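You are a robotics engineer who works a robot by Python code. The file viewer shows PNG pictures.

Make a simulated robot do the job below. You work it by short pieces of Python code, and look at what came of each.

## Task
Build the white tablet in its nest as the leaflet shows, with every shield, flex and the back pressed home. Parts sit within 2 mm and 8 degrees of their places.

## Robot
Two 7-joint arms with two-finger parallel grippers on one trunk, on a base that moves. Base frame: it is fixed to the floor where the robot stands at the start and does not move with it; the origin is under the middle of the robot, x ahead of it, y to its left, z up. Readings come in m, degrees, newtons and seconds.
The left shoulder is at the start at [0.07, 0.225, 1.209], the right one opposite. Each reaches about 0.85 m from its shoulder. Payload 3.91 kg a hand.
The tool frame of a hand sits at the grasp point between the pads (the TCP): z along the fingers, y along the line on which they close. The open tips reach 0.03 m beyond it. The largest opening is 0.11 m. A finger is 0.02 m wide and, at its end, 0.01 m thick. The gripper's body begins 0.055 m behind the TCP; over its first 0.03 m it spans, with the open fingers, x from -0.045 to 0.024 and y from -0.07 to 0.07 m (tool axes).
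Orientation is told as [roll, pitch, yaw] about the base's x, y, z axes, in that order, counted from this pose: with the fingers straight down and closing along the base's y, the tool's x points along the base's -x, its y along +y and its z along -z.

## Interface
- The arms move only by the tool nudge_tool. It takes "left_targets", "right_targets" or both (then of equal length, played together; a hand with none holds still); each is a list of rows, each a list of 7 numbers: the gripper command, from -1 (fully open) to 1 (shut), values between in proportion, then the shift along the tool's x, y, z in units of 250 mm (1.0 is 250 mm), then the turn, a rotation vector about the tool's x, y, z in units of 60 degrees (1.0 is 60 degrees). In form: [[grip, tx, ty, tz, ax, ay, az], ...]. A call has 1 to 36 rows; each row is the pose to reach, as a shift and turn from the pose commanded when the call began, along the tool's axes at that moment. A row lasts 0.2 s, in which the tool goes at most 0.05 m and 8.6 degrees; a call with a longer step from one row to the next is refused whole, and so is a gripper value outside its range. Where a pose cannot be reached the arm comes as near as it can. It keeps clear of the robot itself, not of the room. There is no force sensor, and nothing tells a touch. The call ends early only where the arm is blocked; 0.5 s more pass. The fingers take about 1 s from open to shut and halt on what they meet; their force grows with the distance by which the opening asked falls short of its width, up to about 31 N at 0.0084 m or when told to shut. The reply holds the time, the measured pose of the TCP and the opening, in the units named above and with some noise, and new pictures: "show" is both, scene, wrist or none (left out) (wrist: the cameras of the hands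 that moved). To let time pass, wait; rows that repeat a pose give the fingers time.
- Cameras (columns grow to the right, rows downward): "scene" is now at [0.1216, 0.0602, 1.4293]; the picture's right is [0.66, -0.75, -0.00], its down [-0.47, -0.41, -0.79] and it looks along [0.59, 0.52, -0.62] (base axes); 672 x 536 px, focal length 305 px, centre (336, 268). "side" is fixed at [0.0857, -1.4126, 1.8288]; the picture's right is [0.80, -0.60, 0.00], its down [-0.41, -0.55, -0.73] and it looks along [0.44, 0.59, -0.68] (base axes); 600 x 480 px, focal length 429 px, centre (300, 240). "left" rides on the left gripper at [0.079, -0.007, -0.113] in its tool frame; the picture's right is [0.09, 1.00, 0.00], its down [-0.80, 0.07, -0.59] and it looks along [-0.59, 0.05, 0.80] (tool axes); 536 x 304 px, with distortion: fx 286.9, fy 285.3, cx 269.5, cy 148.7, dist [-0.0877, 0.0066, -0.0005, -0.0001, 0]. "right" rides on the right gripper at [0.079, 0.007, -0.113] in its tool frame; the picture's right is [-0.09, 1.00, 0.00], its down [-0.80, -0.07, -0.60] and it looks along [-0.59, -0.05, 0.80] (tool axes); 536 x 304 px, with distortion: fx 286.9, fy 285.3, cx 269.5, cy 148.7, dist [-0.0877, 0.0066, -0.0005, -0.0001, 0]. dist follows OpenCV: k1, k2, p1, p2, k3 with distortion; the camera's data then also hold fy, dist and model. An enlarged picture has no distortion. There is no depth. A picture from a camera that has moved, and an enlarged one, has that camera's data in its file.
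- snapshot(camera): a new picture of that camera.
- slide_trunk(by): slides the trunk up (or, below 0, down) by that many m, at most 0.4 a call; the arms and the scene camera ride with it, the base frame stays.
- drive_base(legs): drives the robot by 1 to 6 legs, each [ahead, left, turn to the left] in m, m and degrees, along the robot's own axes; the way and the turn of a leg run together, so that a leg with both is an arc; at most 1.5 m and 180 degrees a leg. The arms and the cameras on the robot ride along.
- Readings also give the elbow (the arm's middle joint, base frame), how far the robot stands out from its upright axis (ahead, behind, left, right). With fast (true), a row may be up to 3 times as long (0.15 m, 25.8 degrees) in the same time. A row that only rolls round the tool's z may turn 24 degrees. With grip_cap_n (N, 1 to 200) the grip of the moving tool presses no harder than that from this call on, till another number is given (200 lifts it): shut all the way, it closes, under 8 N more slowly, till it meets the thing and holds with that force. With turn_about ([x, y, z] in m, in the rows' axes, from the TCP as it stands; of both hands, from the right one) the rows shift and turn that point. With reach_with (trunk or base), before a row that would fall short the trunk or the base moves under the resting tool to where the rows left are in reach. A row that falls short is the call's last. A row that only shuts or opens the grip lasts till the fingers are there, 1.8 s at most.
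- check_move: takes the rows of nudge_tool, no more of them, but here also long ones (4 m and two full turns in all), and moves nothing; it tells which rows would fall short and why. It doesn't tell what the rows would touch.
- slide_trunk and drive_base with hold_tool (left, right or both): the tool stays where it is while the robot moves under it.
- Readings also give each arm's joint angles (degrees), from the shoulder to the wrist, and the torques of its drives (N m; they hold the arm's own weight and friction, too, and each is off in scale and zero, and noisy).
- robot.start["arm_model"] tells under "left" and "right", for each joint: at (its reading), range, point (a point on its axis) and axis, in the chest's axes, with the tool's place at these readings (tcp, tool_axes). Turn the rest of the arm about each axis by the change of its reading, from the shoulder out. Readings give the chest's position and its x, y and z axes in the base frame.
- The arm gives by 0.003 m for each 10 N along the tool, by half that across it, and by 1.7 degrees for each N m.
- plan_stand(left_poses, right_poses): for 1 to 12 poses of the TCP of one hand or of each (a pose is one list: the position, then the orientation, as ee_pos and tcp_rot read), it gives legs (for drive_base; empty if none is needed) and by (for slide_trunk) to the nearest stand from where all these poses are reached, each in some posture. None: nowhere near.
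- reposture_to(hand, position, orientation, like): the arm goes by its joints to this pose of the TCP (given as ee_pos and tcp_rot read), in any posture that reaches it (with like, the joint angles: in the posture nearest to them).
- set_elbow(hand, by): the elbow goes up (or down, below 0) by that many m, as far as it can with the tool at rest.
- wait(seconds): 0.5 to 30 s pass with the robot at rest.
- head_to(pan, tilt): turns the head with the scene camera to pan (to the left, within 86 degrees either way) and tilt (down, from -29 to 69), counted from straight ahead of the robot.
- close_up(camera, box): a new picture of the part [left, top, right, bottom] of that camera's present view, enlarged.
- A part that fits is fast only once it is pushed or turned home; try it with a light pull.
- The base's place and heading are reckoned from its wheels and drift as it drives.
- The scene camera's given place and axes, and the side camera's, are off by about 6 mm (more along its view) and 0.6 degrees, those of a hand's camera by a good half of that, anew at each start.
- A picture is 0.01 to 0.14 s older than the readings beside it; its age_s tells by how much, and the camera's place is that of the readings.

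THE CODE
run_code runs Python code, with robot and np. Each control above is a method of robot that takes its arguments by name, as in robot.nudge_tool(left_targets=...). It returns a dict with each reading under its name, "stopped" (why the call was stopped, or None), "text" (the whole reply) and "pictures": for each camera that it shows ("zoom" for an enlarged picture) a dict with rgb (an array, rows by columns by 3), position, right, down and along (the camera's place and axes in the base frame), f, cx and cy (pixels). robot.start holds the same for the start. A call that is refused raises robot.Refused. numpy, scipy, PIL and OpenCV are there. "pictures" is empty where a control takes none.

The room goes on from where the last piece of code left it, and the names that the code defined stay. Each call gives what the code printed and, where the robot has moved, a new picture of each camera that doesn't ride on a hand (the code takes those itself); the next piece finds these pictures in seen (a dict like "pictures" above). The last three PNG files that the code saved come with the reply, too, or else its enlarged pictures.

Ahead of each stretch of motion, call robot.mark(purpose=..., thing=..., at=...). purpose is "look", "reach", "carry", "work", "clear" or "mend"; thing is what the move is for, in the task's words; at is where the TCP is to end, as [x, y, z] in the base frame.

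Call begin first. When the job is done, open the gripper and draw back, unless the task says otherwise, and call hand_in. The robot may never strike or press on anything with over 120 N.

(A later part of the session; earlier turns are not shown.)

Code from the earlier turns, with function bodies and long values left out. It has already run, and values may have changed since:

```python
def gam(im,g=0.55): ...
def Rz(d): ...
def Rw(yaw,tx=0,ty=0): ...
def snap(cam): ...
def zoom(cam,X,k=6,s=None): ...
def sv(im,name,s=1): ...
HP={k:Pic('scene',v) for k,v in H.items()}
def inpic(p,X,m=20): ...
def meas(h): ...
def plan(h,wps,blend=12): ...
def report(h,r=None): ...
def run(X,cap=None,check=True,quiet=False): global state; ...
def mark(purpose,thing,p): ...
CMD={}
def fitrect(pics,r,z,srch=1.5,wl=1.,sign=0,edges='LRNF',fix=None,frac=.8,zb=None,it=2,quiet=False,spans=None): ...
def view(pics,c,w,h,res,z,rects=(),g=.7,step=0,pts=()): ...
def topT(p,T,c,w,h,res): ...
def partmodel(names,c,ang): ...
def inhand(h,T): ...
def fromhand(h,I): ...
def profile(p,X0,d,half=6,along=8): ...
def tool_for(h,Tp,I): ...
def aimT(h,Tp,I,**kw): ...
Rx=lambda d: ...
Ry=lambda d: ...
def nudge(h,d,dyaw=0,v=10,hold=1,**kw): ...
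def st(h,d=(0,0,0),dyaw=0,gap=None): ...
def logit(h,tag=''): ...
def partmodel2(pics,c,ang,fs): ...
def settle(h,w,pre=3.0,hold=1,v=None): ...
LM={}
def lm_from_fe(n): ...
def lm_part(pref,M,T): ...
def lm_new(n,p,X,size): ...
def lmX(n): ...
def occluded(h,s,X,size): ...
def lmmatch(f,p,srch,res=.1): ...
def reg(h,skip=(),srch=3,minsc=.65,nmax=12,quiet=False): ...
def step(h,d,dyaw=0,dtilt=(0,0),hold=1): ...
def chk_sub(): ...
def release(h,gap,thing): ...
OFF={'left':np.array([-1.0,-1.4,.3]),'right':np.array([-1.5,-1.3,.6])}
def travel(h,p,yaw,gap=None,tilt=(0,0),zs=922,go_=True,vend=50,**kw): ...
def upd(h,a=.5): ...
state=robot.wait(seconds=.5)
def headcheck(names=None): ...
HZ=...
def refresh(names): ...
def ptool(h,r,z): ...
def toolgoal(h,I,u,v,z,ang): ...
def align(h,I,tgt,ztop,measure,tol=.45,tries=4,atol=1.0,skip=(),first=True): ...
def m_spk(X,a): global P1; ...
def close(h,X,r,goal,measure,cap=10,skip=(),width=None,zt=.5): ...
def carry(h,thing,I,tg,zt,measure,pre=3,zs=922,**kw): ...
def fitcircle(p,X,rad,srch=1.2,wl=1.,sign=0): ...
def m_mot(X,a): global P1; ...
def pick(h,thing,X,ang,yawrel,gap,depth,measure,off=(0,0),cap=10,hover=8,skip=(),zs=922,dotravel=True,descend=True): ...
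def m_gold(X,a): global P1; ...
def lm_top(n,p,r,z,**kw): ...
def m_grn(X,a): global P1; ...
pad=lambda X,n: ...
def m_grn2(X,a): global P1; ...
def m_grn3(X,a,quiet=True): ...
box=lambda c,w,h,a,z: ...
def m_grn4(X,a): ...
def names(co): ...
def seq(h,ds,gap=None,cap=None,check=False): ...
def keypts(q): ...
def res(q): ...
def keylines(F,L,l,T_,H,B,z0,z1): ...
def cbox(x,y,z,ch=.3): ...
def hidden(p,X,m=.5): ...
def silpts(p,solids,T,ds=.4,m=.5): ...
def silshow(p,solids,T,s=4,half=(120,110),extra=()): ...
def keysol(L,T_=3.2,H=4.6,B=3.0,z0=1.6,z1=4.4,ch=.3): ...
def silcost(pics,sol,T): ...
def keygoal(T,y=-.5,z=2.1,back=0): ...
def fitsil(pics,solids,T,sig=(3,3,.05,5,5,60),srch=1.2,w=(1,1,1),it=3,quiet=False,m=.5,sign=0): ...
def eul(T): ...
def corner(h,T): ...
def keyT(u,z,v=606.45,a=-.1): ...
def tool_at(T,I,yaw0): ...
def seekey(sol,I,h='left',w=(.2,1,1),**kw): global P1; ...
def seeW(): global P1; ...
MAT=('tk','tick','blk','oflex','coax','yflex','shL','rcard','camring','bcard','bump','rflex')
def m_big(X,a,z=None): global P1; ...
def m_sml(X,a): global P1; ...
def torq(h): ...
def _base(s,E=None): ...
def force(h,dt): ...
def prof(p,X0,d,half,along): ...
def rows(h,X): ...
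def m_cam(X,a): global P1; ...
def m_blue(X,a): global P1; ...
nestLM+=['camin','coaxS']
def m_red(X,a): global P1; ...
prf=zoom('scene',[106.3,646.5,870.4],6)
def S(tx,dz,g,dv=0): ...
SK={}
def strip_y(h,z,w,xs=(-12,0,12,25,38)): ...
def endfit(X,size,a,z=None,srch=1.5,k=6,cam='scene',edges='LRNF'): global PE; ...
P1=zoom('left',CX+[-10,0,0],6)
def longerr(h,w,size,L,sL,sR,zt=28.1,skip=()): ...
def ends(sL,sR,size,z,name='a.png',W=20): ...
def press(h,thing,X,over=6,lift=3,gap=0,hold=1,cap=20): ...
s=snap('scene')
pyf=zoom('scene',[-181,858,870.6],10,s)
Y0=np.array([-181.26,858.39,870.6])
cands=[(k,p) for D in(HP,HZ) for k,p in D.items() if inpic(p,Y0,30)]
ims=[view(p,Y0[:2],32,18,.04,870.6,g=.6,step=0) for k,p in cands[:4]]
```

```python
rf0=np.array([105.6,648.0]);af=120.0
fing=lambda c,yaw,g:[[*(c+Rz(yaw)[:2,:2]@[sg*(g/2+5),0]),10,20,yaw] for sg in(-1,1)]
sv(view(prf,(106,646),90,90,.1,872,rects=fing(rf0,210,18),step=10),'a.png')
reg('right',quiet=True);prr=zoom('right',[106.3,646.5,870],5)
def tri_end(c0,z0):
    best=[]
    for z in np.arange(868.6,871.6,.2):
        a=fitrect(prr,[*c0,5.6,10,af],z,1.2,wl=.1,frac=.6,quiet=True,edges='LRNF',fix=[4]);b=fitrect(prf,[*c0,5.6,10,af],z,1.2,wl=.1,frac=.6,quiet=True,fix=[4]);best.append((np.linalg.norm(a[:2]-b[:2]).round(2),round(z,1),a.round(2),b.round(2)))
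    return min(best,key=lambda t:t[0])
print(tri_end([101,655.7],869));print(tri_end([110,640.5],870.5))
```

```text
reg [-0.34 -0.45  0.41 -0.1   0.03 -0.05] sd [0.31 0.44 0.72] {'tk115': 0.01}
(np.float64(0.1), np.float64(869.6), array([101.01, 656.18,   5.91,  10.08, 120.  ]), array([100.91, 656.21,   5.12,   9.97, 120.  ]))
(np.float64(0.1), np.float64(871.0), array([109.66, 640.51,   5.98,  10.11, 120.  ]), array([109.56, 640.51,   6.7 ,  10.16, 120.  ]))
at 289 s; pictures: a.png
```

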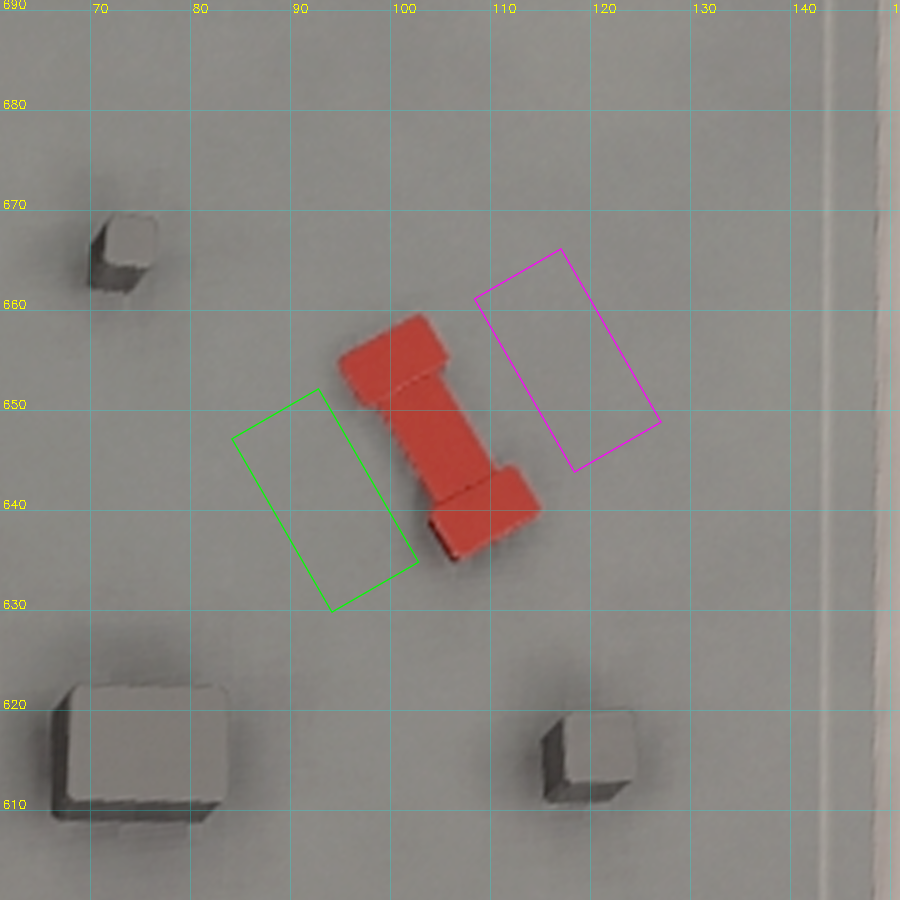

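```python
RF=np.array([105.3,648.35,870.2]);aF=118.9
OFF['left']=np.array([-.3,-1.7,.2]);OFF['right']=np.array([-1.0,-.8,0])
mark('reach','yellow flex',[Y0[0],Y0[1],898.6])
XL=travel('left',[Y0[0],Y0[1],905],-84.3,18,zs=922,go_=False)
XR=plan('right',[dict(p=np.r_[RF[:2],910]-OFF['right'],yaw=aF+90.1,gap=18),dict(p=np.r_[RF[:2],903]-OFF['right'],v=25)])
run({'left':XL,'right':XR},quiet=True)
s=snap('scene');nestLM=[n for n in nestLM if n not in('mconn2','subf0')];LM.pop('mconn2');LM.pop('subf0');headcheck(nestLM);refresh(nestLM)
pb=zoom('scene',[-205,660,873],6,s)
for n,z in[('rL',873.4),('yF',873.4),('yN',873.5)]:
    SK[n]=fitrect(pb,SK[n],z,1.2,frac=.6,sign=-1,fix=[4],quiet=True);print(n,SK[n].round(2))
SK['rR']=fitrect(pb,[-196,692.2,5.6,9.6,0],875.15,1.2,frac=.6,sign=-1,fix=[4])
reg('left');report('left');pyl=zoom('left',Y0,6);reg('right');report('right');prr=zoom('right',RF,6)
sv(np.vstack([gam(pyl.rgb),gam(prr.rgb)]),'a.png',1.6);sv(view(pb,(-205,655),50,100,.1,875,step=10),'b.png')
```

```text
{'nconn': (0.98, (0.5, 0.0)), 'batf0': (0.97, (0.5, 0.2)), 'batf1': (0.98, (0.5, 0.2)), 'batf4': (0.98, (0.5, 0.2)), 'mconn1': (0.93, (1.0, -0.1)), 'mconn4': (0.75, (0.3, -0.0)), 'subf2': (-1.0, (-4.0, -4.0)), 'subf3': (0.79, (0.5, 0.3)), 'spk1': (0.98, (0.5, 0.0)), 'spk2': (0.94, (0.5, 0.0)), 'mot': (0.76, (0.6, 0.0)), 'blkA': (0.96, (0.1, -0.1)), 'blkB': (0.98, (0.1, -0.1)), 'goldin': (0.84, (0.5, -0.0)), 'grn': (0.89, (0.4, 0.1)), 'redkey': (0.92, (0.5, 0.0)), 'camin': (0.94, (1.0, -0.0)), 'bluein': (0.9, (1.0, -0.2)), 'redin': (0.92, (1.0, -0.1))}
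rL [-213.15  692.77    3.07    7.24    0.  ]
yF [-214.43  633.8     7.16    3.2     0.  ]
yN [-214.54  616.57    7.17    3.23    0.  ]
rect [-195.46  692.48    5.87    9.91    0.  ] res {'F': (10, 0.06), 'L': (10, 0.08), 'N': (10, 0.08), 'R': (10, 0.08)}
NO LANDMARKS []
left t=292.1 tcp [-178.32  862.2   905.42] ypr [-84.53   0.23  -0.25] meas-cmd [2.64 2.11 0.62] [-0.23  0.23 -0.25] gap 18.0 q [  74  -10 -121   18  -64   21   43] chestz 1.363 
reg [-0.31  0.57  0.19  0.01 -0.15 -0.47] sd [0.14 0.27 0.3 ] {'tk40': 0.04, 'tick2': 0.03}
right t=292.1 tcp [105.39 648.01 903.13] ypr [209.22  -0.02  -0.11] meas-cmd [-0.91 -1.14  0.13] [ 0.22 -0.02 -0.11] gap 18.0 q [  85   46 -123  105  -55  -13  -63] chestz 1.363
at 292 s; pictures: scene, side, a.png, b.png
```

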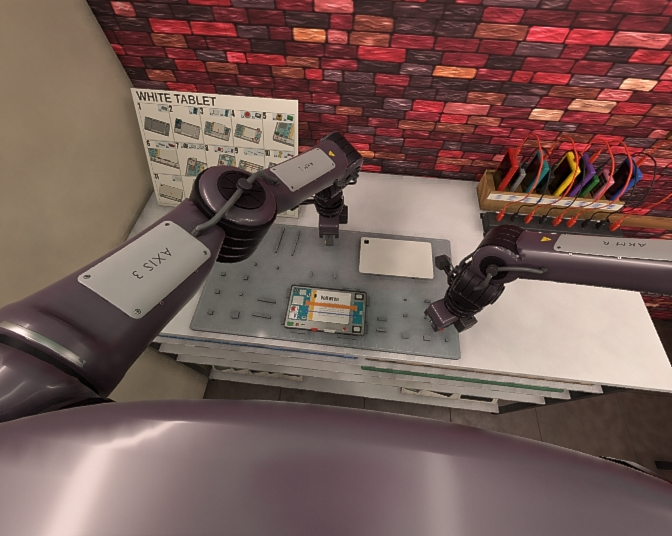

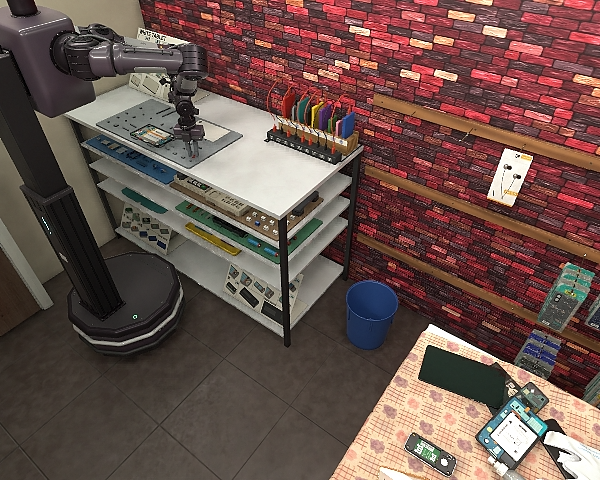

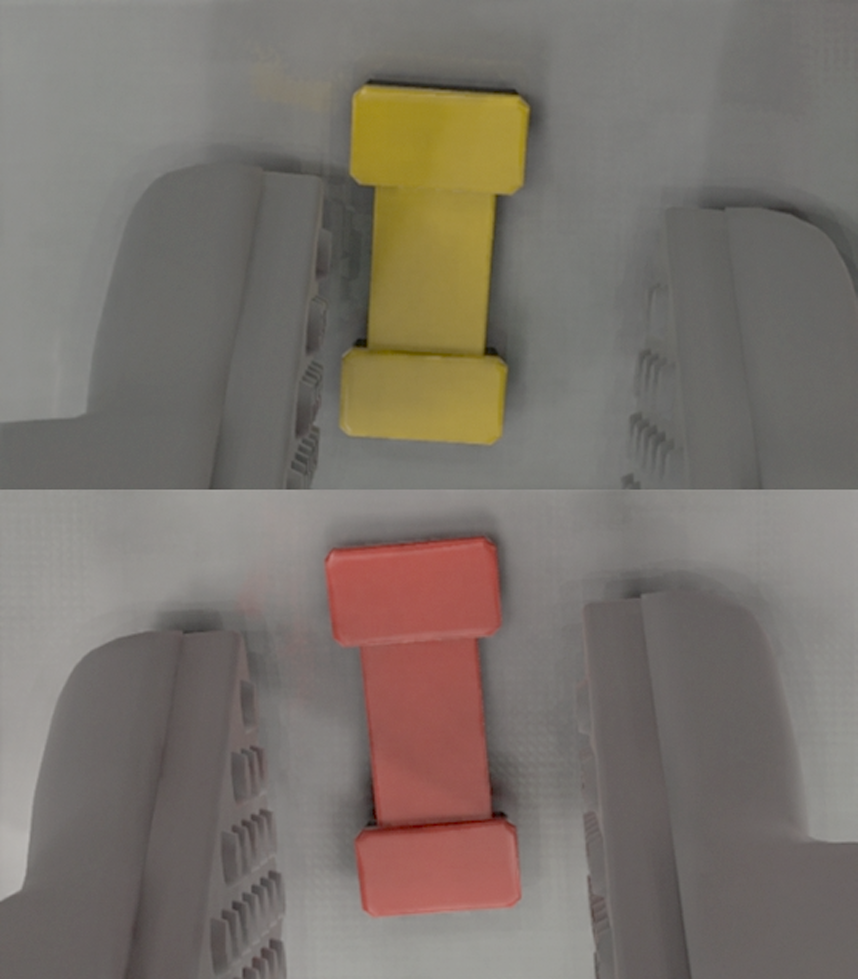

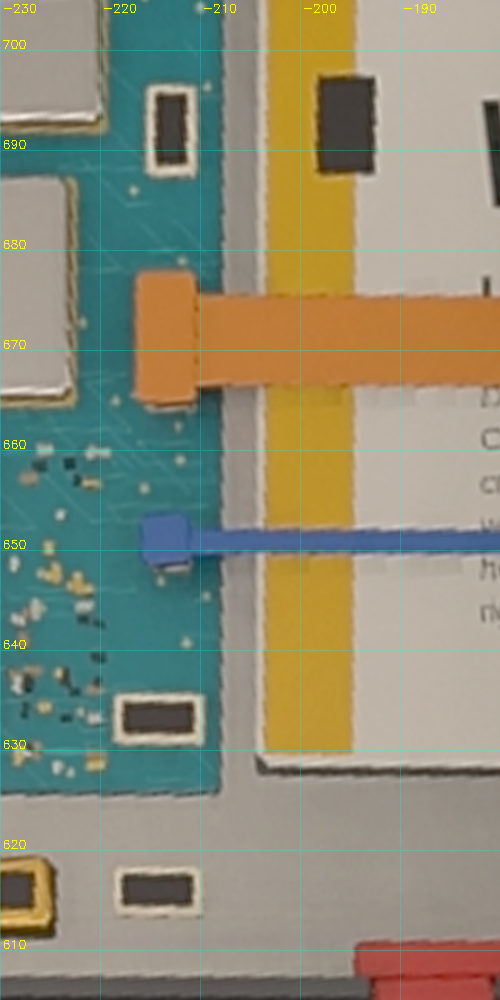

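```python
for n in('mconn4','subf2','yflex','rflex'):
    LM.pop(n)
    if n in nestLM: nestLM.remove(n)
def m_two(h,c,a,L,zs,srch=1.2,k=6):
    """ends A (at +L/2 along a) and B of a short flex; returns centre, angle, length"""
    global P1
    P1=zoom(h,np.r_[c[:2],np.mean(zs)],k);d=Rz(a)[:2,0];E=[]
    for sg,z in zip((1,-1),zs):
        e=fitrect(P1,[*(c[:2]+sg*d*L/2),5.9,10,a],z,srch,wl=.05,frac=.55,quiet=True,edges='NF'+('R' if sg>0 else 'L'),fix=[2,4],zb=z-.6);E.append(e)
    dd=E[0][:2]-E[1][:2];return np.r_[(E[0][:2]+E[1][:2])/2,np.linalg.norm(dd),(E[0][3]+E[1][3])/2,np.degrees(np.arctan2(dd[1],dd[0]))]
xl,Rl=meas('left');ry=m_two('left',np.array([-180.7,859.0]),5.5,17,(870.5,870.5),srch=2.2);ry=m_two('left',ry,ry[4],ry[2],(870.5,870.5));print(ry)
a1=view(P1,ry[:2],30,30,.05,870.5,rects=[[ry[0],ry[1],ry[2]+5.9,10,ry[4]]])
rr_=m_two('right',RF,aF,17.9,(869.4,870.8));print(rr_);sv(np.hstack([a1,view(P1,rr_[:2],30,30,.05,870.1,rects=[[rr_[0],rr_[1],rr_[2]+5.9,10,rr_[4]]])]),'a.png')
```

```text
[-179.3742  858.7685   17.167    10.0741    6.4977]
[105.2404 648.1548  18.0891   9.9765 118.9521]
at 292 s; pictures: a.png
```

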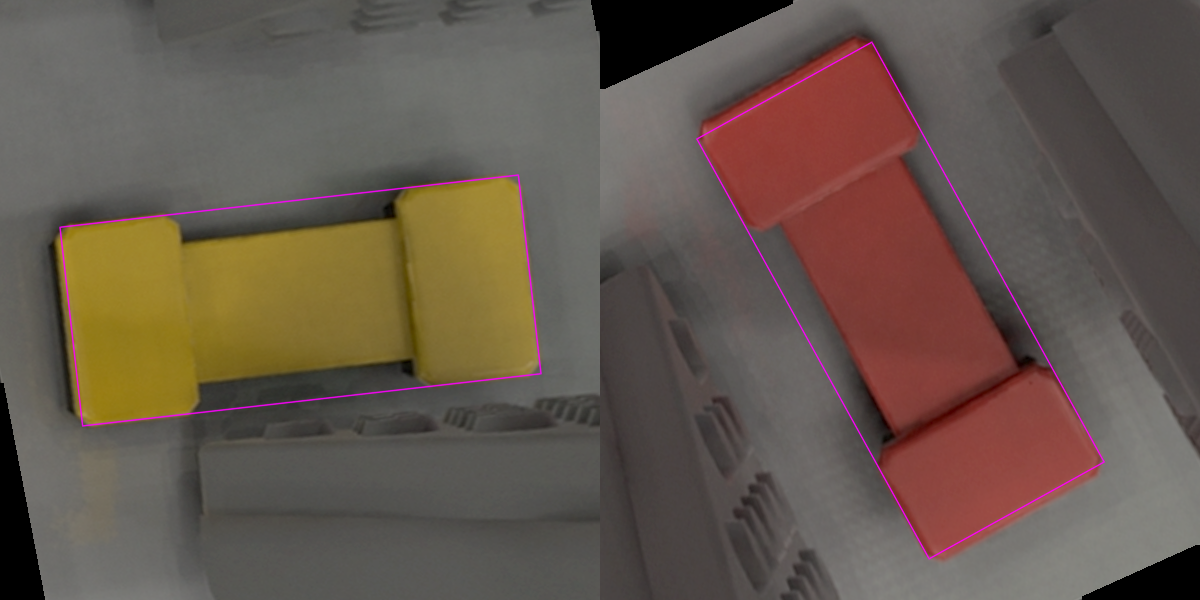

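```python
dL=np.array([-1.05,-3.2,-5.9]);dR=np.array([-.15,.1,-4.95])
run({'left':np.array([st('left',dL*[1,1,.35],1.0),st('left',dL,1.0),st('left',dL,1.0)]),'right':np.array([st('right',dR*[1,1,.5]),st('right',dR),st('right',dR)])},check=False,quiet=True)
xl,_=report('left');ry=m_two('left',xl,6.5,17.1,(870.5,870.5),srch=2);ry=m_two('left',ry,ry[4],ry[2],(870.5,870.5));print(ry,inhand('left',(Rz(ry[4]),np.r_[ry[:2],870.5]))[1]);a1=gam(P1.rgb)
reg('right',quiet=True);report('right');rr_=m_two('right',RF,aF,18,(869.4,870.8));print(rr_)
sv(np.vstack([a1,gam(P1.rgb)]),'a.png',1.6)
```

```text
left t=293.0 tcp [-179.05  859.14  899.48] ypr [-83.42   0.29  -0.16] meas-cmd [2.96 2.25 0.58] [-0.12  0.29 -0.16] gap 18.0 q [  74   -9 -120   20  -64   18   44] chestz 1.363 
[-179.352   859.5862   17.0977   10.0603    6.6293] [ 0.3278  0.6195 28.9775]
right t=293.0 tcp [104.54 648.79 898.72] ypr [209.31  -0.19  -0.21] meas-cmd [-1.61 -0.46  0.67] [ 0.31 -0.19 -0.21] gap 18.0 q [  84   45 -123  104  -54  -13  -63] chestz 1.363 
[105.3098 648.2621  18.1568  10.0123 119.1138]
at 293 s; pictures: scene, side, a.png
```

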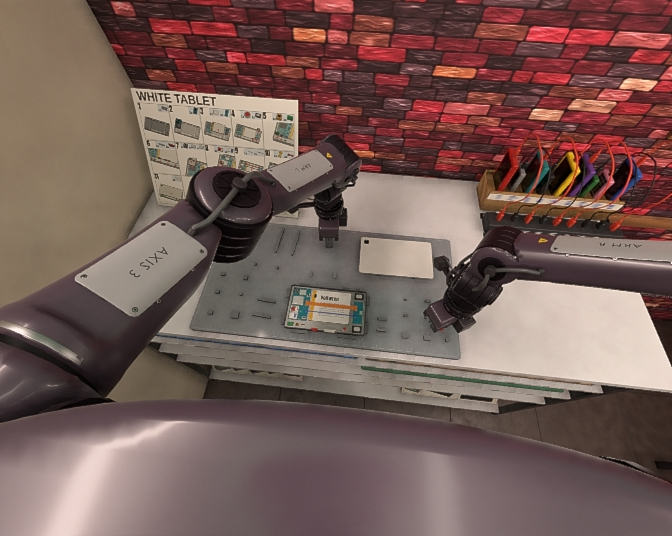

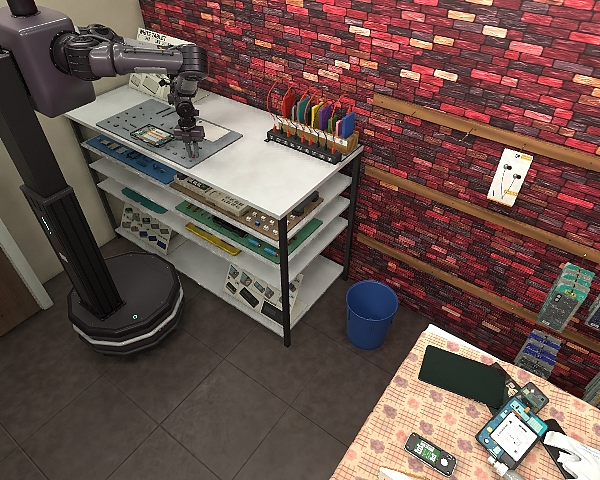

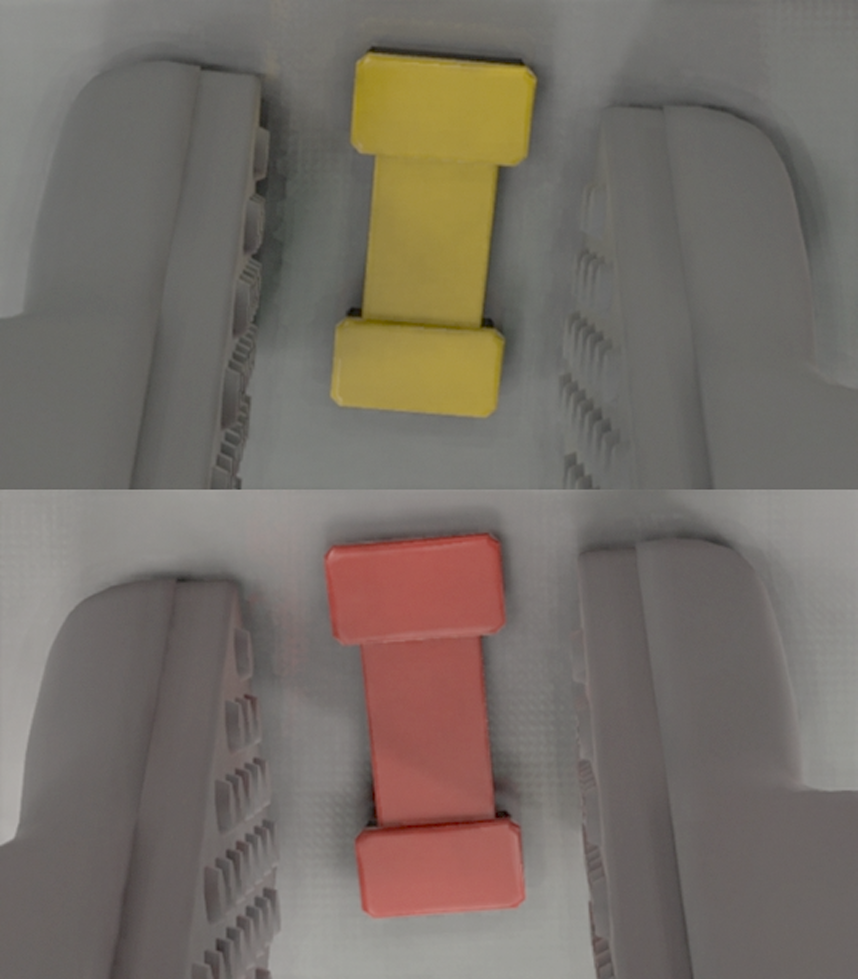

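```python
run({'left':np.array([st('left',[0,.2,-1.05])]*2+[st('left',[0,.2,-1.05],gap=0)]),'right':np.array([st('right',[.2,-.2,-1.05])]*2+[st('right',[.2,-.2,-1.05],gap=0)])},7,check=False,quiet=True)
run({'left':np.array([st('left')]),'right':np.array([st('right')])},7,check=False,quiet=True) if max(state['left_finger_gap'],state['right_finger_gap'])>.0105 else None
xl,_=report('left');ry=m_two('left',xl,6.5,17.1,(870.5,870.5),srch=2);ry=m_two('left',ry,ry[4],ry[2],(870.5,870.5));IY=inhand('left',(Rz(ry[4]),np.r_[ry[:2],870.5]));print(ry,IY[1]);a1=gam(P1.rgb)
reg('right',quiet=True);report('right');rr_=m_two('right',RF,aF,18,(869.4,870.8));IF=inhand('right',(Rz(rr_[4]),np.r_[rr_[:2],870.1]));print(rr_,IF[1])
sv(np.vstack([a1,gam(P1.rgb)]),'a.png',1.6)
```

```text
left t=295.2 tcp [-179.2   858.51  898.24] ypr [-83.48   0.43   0.01] meas-cmd [2.81 1.42 0.39] [-0.18  0.43  0.01] gap 9.3 q [  73  -11 -122   16  -64   22   44] chestz 1.363 
[-178.5189  858.4152   17.3546    9.685     6.7291] [-0.6687  0.0416 27.7388]
right t=295.2 tcp [104.91 648.99 898.7 ] ypr [209.19   0.19  -0.01] meas-cmd [-1.44 -0.06  1.7 ] [ 0.19  0.19 -0.01] gap 9.5 q [  84   45 -123  104  -54  -13  -64] chestz 1.363 
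[105.245  647.6536  18.1169   9.5543 117.8301] [-1.3215 -0.2632 28.5987]
at 296 s; pictures: scene, side, a.png
```

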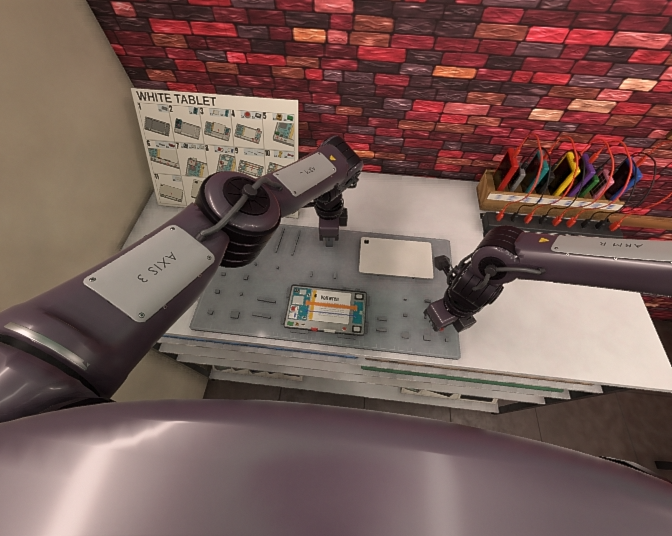

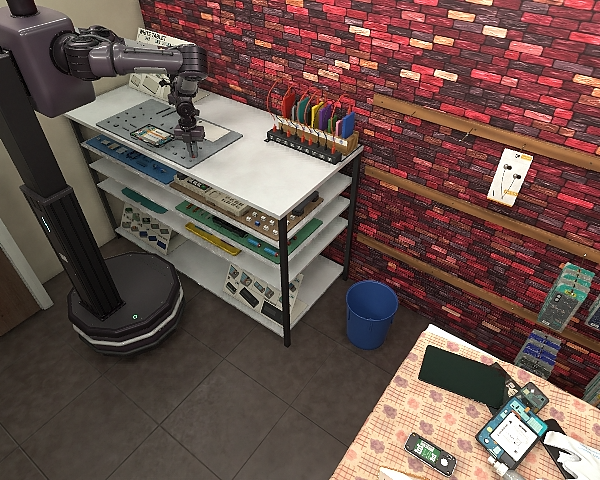

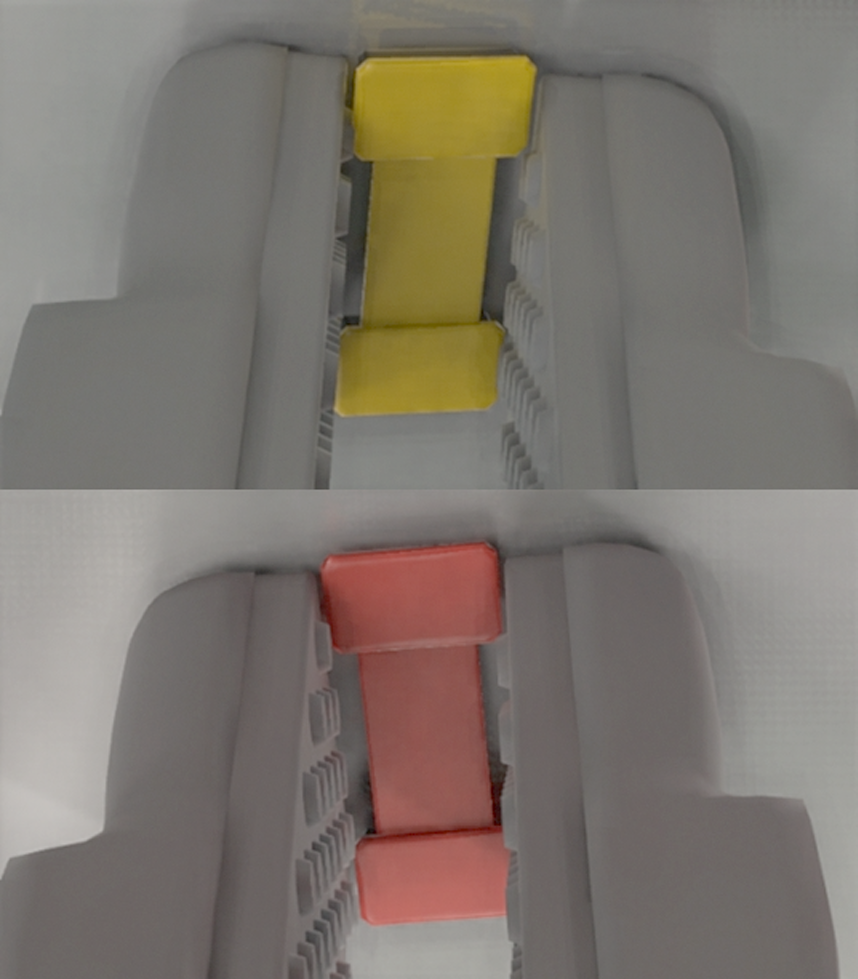

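```python
def flexsol(L): return [cbox((sg*L/2-3,sg*L/2+3),(-5,5),(-1,0),.35) for sg in(1,-1)]+[cbox((-L/2,L/2),(-3.5,3.5),(-.85,-.3),.1)]
solY=flexsol(17)
P1=zoom('left',np.r_[ry[:2],870.5],6)
TY=fitsil(P1,solY,(Rz(6.6)@Rx(8),np.r_[ry[:2],870.7]),sig=(1,1,.3,200,40,20),w=(.05,1,1),srch=.9,it=4,m=.1);IY=inhand('left',TY);print(IY[1],eul(IY))
a1=silshow(P1,solY,TY,s=3,half=(130,140))
solF=flexsol(18);P1=zoom('right',RF,6)
TF=fitsil(P1,solF,(Rz(118.9)@Ry(4.5),np.r_[rr_[:2],870.1]),sig=(1,1,.3,200,20,20),w=(.05,1,1),srch=.9,it=4,m=.1);IF=inhand('right',TF);print(IF[1],eul(IF))
sv(np.hstack([a1,silshow(P1,solF,TF,s=3,half=(130,140))]),'a.png');print(state['left_finger_gap'],state['right_finger_gap'])
```

```text
sil [-178.61  858.41  870.78] zyx [  7.03  -1.71 -11.91] n 108 med 0.027
[-0.5789  0.0376 27.4565] [179.4939   1.7267 168.5138]
sil [105.35 647.12 870.11] zyx [118.83   4.32   0.24] n 73 med 0.028
[-1.0133  1.2372 27.8933] [   0.3799   -4.3216 -179.8843]
0.0093 0.0095
at 300 s; pictures: a.png
```

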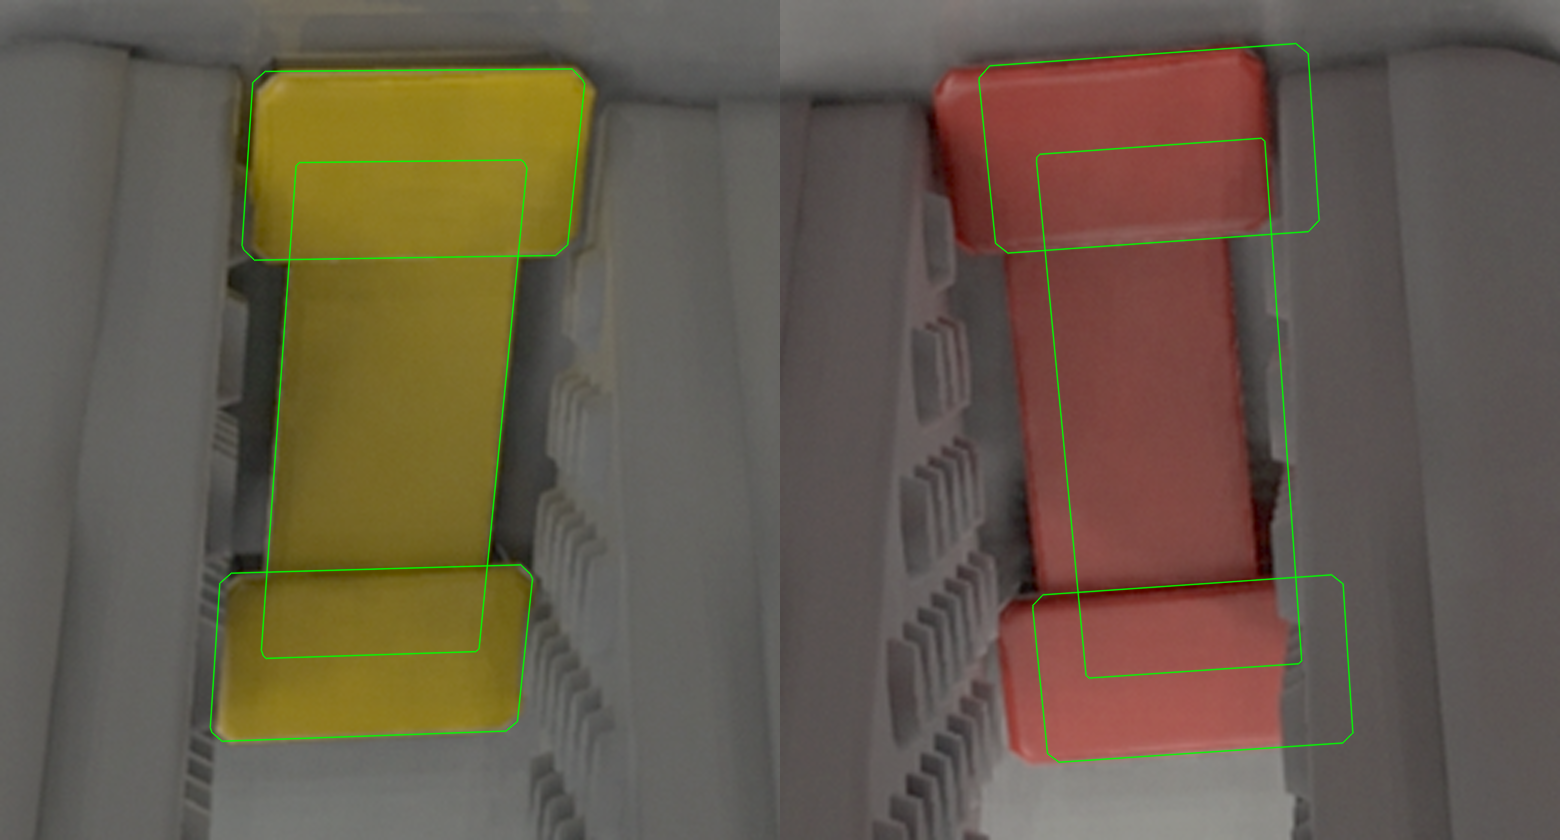

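```python
yC=np.array([-214.47,625.22]);PL=np.array([0,0,-2.5])
def handgoal(h,I,pt,tgt,ang,tipz,yaw0):
    """upright hand with the part point pt over tgt and the part's x axis at ang"""
    R0=Rw(0)@I[0];yaw=ang-np.degrees(np.arctan2(R0[1,0],R0[0,0]));yaw=yaw0+(yaw-yaw0+180)%360-180;o=Rw(yaw)@(I[0]@pt+I[1]);return np.r_[tgt-o[:2],tipz+29.9],yaw
xg,yw=handgoal('left',IY,PL,yC,-90.2,875.5,-180);print(xg,yw)
OFF['left']=np.array([-.1,-1.6,0]);mark('carry','yellow flex',xg)
travel('left',xg+[0,0,2.3],yw,zs=922,vend=40,quiet=True)
def seeflex(h,I,sol,pt,tgt,ang,skip=()):
    global P1
    reg(h,skip=MAT+skip,quiet=True);upd(h);x,_=report(h);T=fromhand(h,I);P1=zoom(h,T[1],6)
    T=fitsil(P1,sol,T,sig=(.4,.4,.1,30,30,10),w=(.05,1,1),srch=.6,m=.1,quiet=True);I2=inhand(h,T);e=(T[0]@pt+T[1])[:2]-tgt
    print('err',e.round(2),'ang',round((eul(T)[0]-ang+180)%360-180,2),'tips',round(x[2]-29.9,2),'inhand',I2[1].round(2),eul(I2).round(1));sv(silshow(P1,sol,T,s=3,half=(200,140)),'a.png');return I2,e
IY,e=seeflex('left',IY,solY,PL,yC,-90.2,skip=('nconn',))
```

```text
[-214.0024  625.8714  905.4   ] -180.70611692976073
left t=303.7 tcp [-214.64  625.31  907.85] ypr [-180.5     0.01   -0.11] meas-cmd [-0.74 -2.16  0.15] [ 0.21  0.01 -0.11] gap 9.4 q [  87   25 -125  105  -55  -12  -13] chestz 1.363 
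err [-0.69 -0.61] ang 0.18 tips 877.95 inhand [-0.57  0.03 27.46] [179.5   1.7 167.4]
at 304 s; pictures: scene, side, a.png
```

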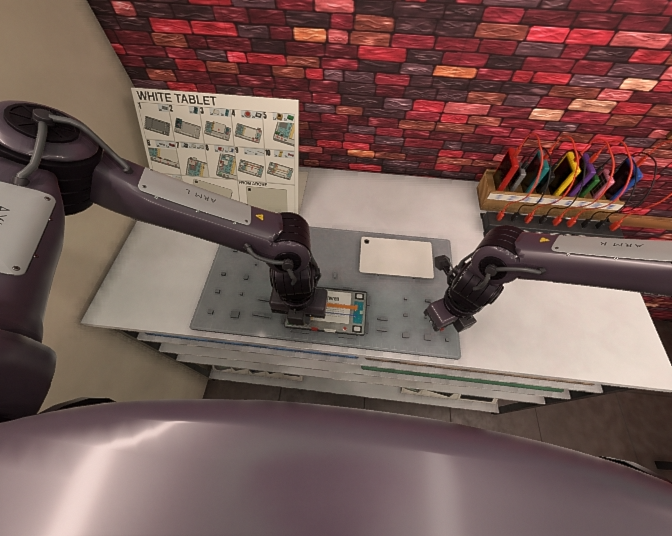

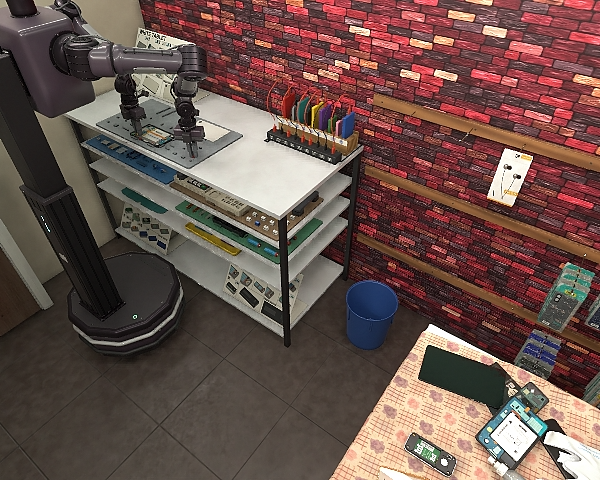

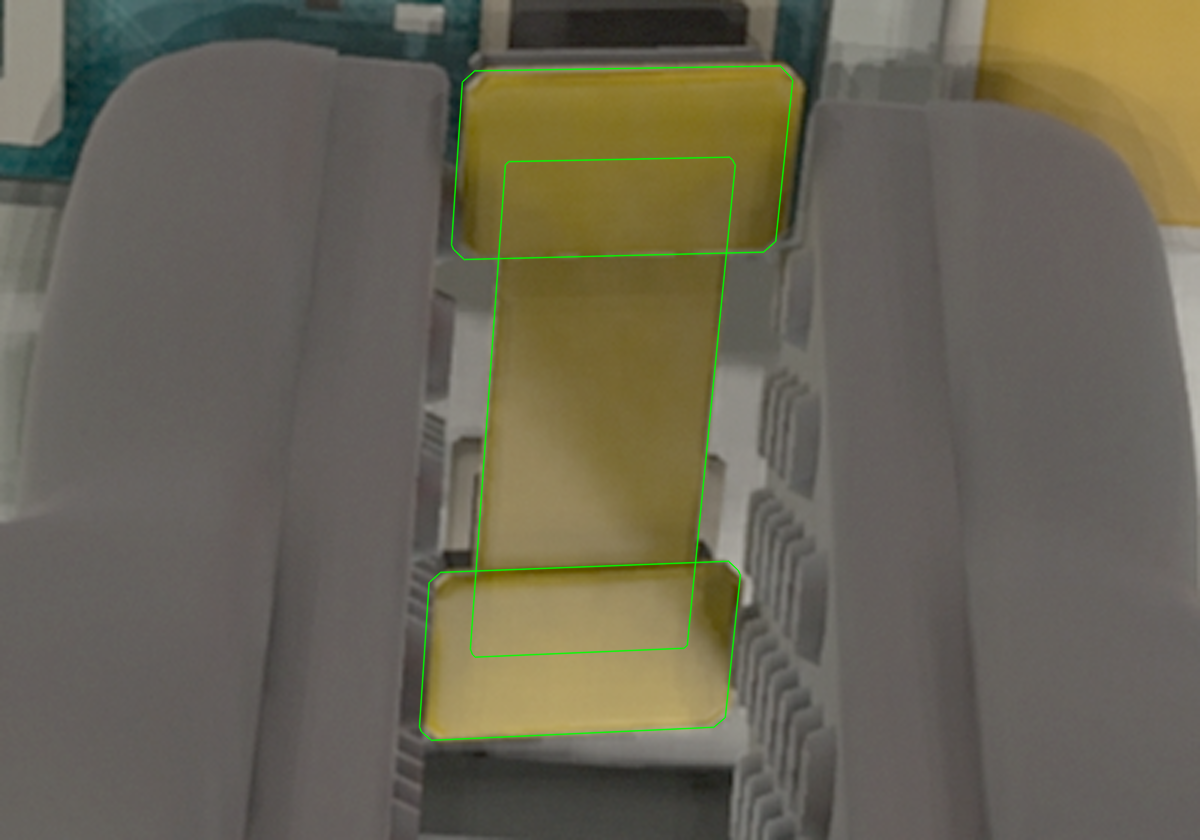

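```python
step('left',[.4,.35,-2.35]);IY,e=seeflex('left',IY,solY,PL,yC,-90.2,skip=('nconn',))
if np.abs(e).max()<.6:
    release('left',13.5,'yellow flex');reg('left',skip=MAT+('nconn',),quiet=True);upd('left');report('left')
    P1=zoom('left',np.r_[yC,876],6);T=fitsil(P1,solY,(Rz(-90.2),np.r_[yC,876.0]),sig=(1,1,.15,60,100,40),w=(.05,1,1),srch=1.3,it=4,m=.1);print(T[1][:2]-yC)
    sv(silshow(P1,solY,(Rz(-90.2),np.r_[yC,876.0]),s=3,half=(200,140)),'a.png')
```

```text
left t=304.8 tcp [-214.53  625.98  905.69] ypr [-180.55    0.06   -0.21] meas-cmd [-1.02 -1.84  0.34] [ 0.16  0.06 -0.21] gap 9.4 q [  87   25 -125  105  -55  -12  -13] chestz 1.363 
err [-0.59  0.04] ang 0.03 tips 875.79 inhand [-0.55  0.06 27.46] [179.6   1.5 167.1]
left t=305.6 tcp [-214.91  625.9   906.18] ypr [-180.57    0.07   -0.26] meas-cmd [-1.41 -1.92  0.83] [ 0.14  0.07 -0.26] gap 13.3 q [  87   25 -125  105  -55  -12  -13] chestz 1.363 
sil [-215.48  626.38  875.99] zyx [-89.99  -0.07  -0.44] n 159 med 0.004
[-1.0102  1.1602]
at 306 s; pictures: scene, side, a.png
```

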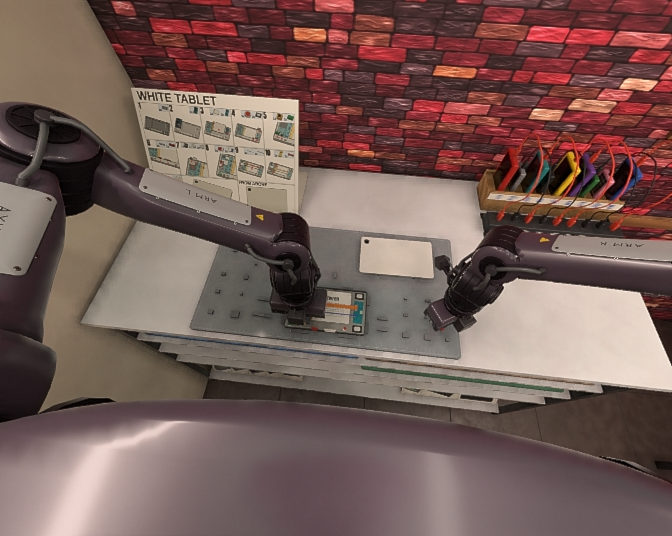

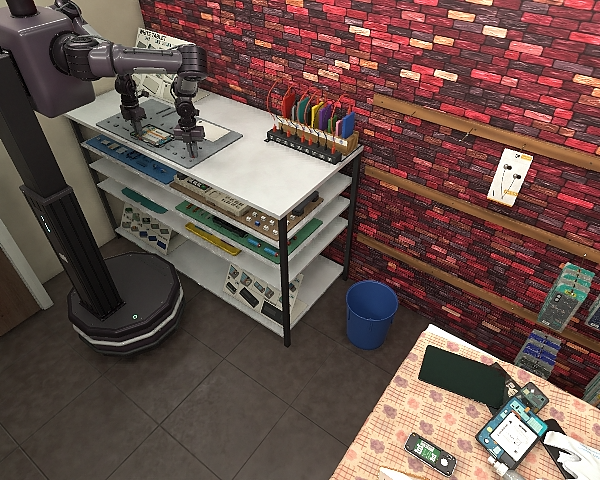

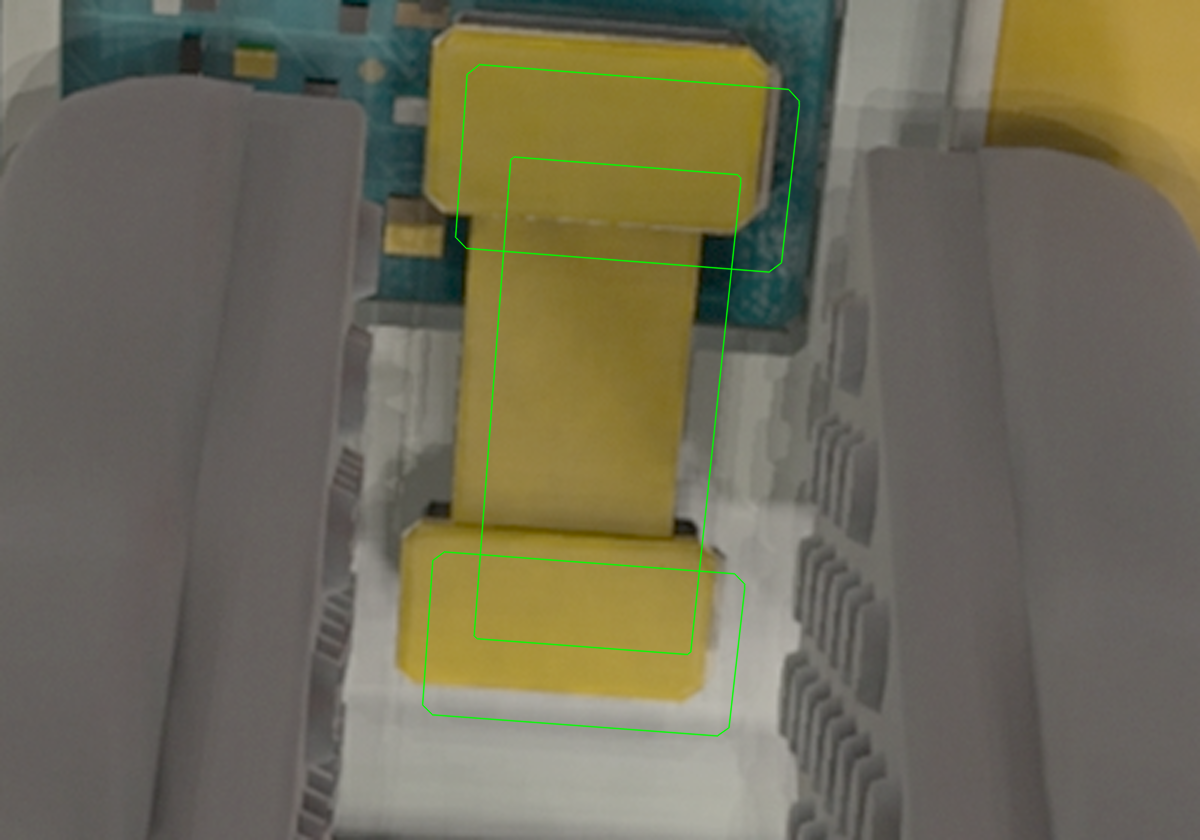

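```python
def dragpress(h,thing,X,drag,over=7,lift=3,cap=20):
    mark('work',thing,[X[0]+drag[0],X[1]+drag[1],X[2]+29.9]);c=CMD[h];p=np.array([X[0],X[1],X[2]+29.9])-OFF[h];S=lambda d,g=0: np.r_[p+d,c['yaw'],c['tilt'],g];dx,dy=drag
    R_=[st(h,[0,0,p[2]+lift-c['p'][2]]),S([0,0,lift],c['gap']/3),S([0,0,lift]),S([0,0,1]),S([0,0,-.6])]
    if np.hypot(dx,dy)>.5: R_+=[S([0,0,-.6]),S([dx/2,dy/2,-.6]),S([dx,dy,-.7])]
    R_+=[S([dx,dy,-over*f]) for f in(.4,.7,1,1)]
    return run({h:np.array(R_)},cap,check=False,quiet=True)
OFF['left']=np.array([-1.1,-1.9,.5]);t0=torq('left')
dragpress('left','yellow flex',[-216.3,626.2,875.8],(.9,-1.0),over=8)
reg('left',skip=MAT+('nconn',),quiet=True);report('left');print(force('left',torq('left')-t0)[0])
P1=zoom('left',np.r_[yC,876],6);sv(silshow(P1,solY,(Rz(-90.2),np.r_[yC,876.0]),s=3,half=(200,140)),'a.png')
s=snap('scene');HB=[zoom('scene',[u,v,876.5],6,s) for u,v in[(-60,790),(60,790),(-60,865),(60,865)]]
sv(view(HB,(2,827),220,140,.16,876.5,step=20),'b.png')
```

```text
left t=309.2 tcp [-215.18  625.17  905.76] ypr [-180.59    0.19   -0.3 ] meas-cmd [-0.88 -1.93  8.56] [ 0.11  0.19 -0.3 ] gap 0.0 q [  86   25 -125  104  -55  -12  -14] chestz 1.363 
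[-2.1355  4.449  23.9804]
at 311 s; pictures: scene, side, a.png, b.png
```

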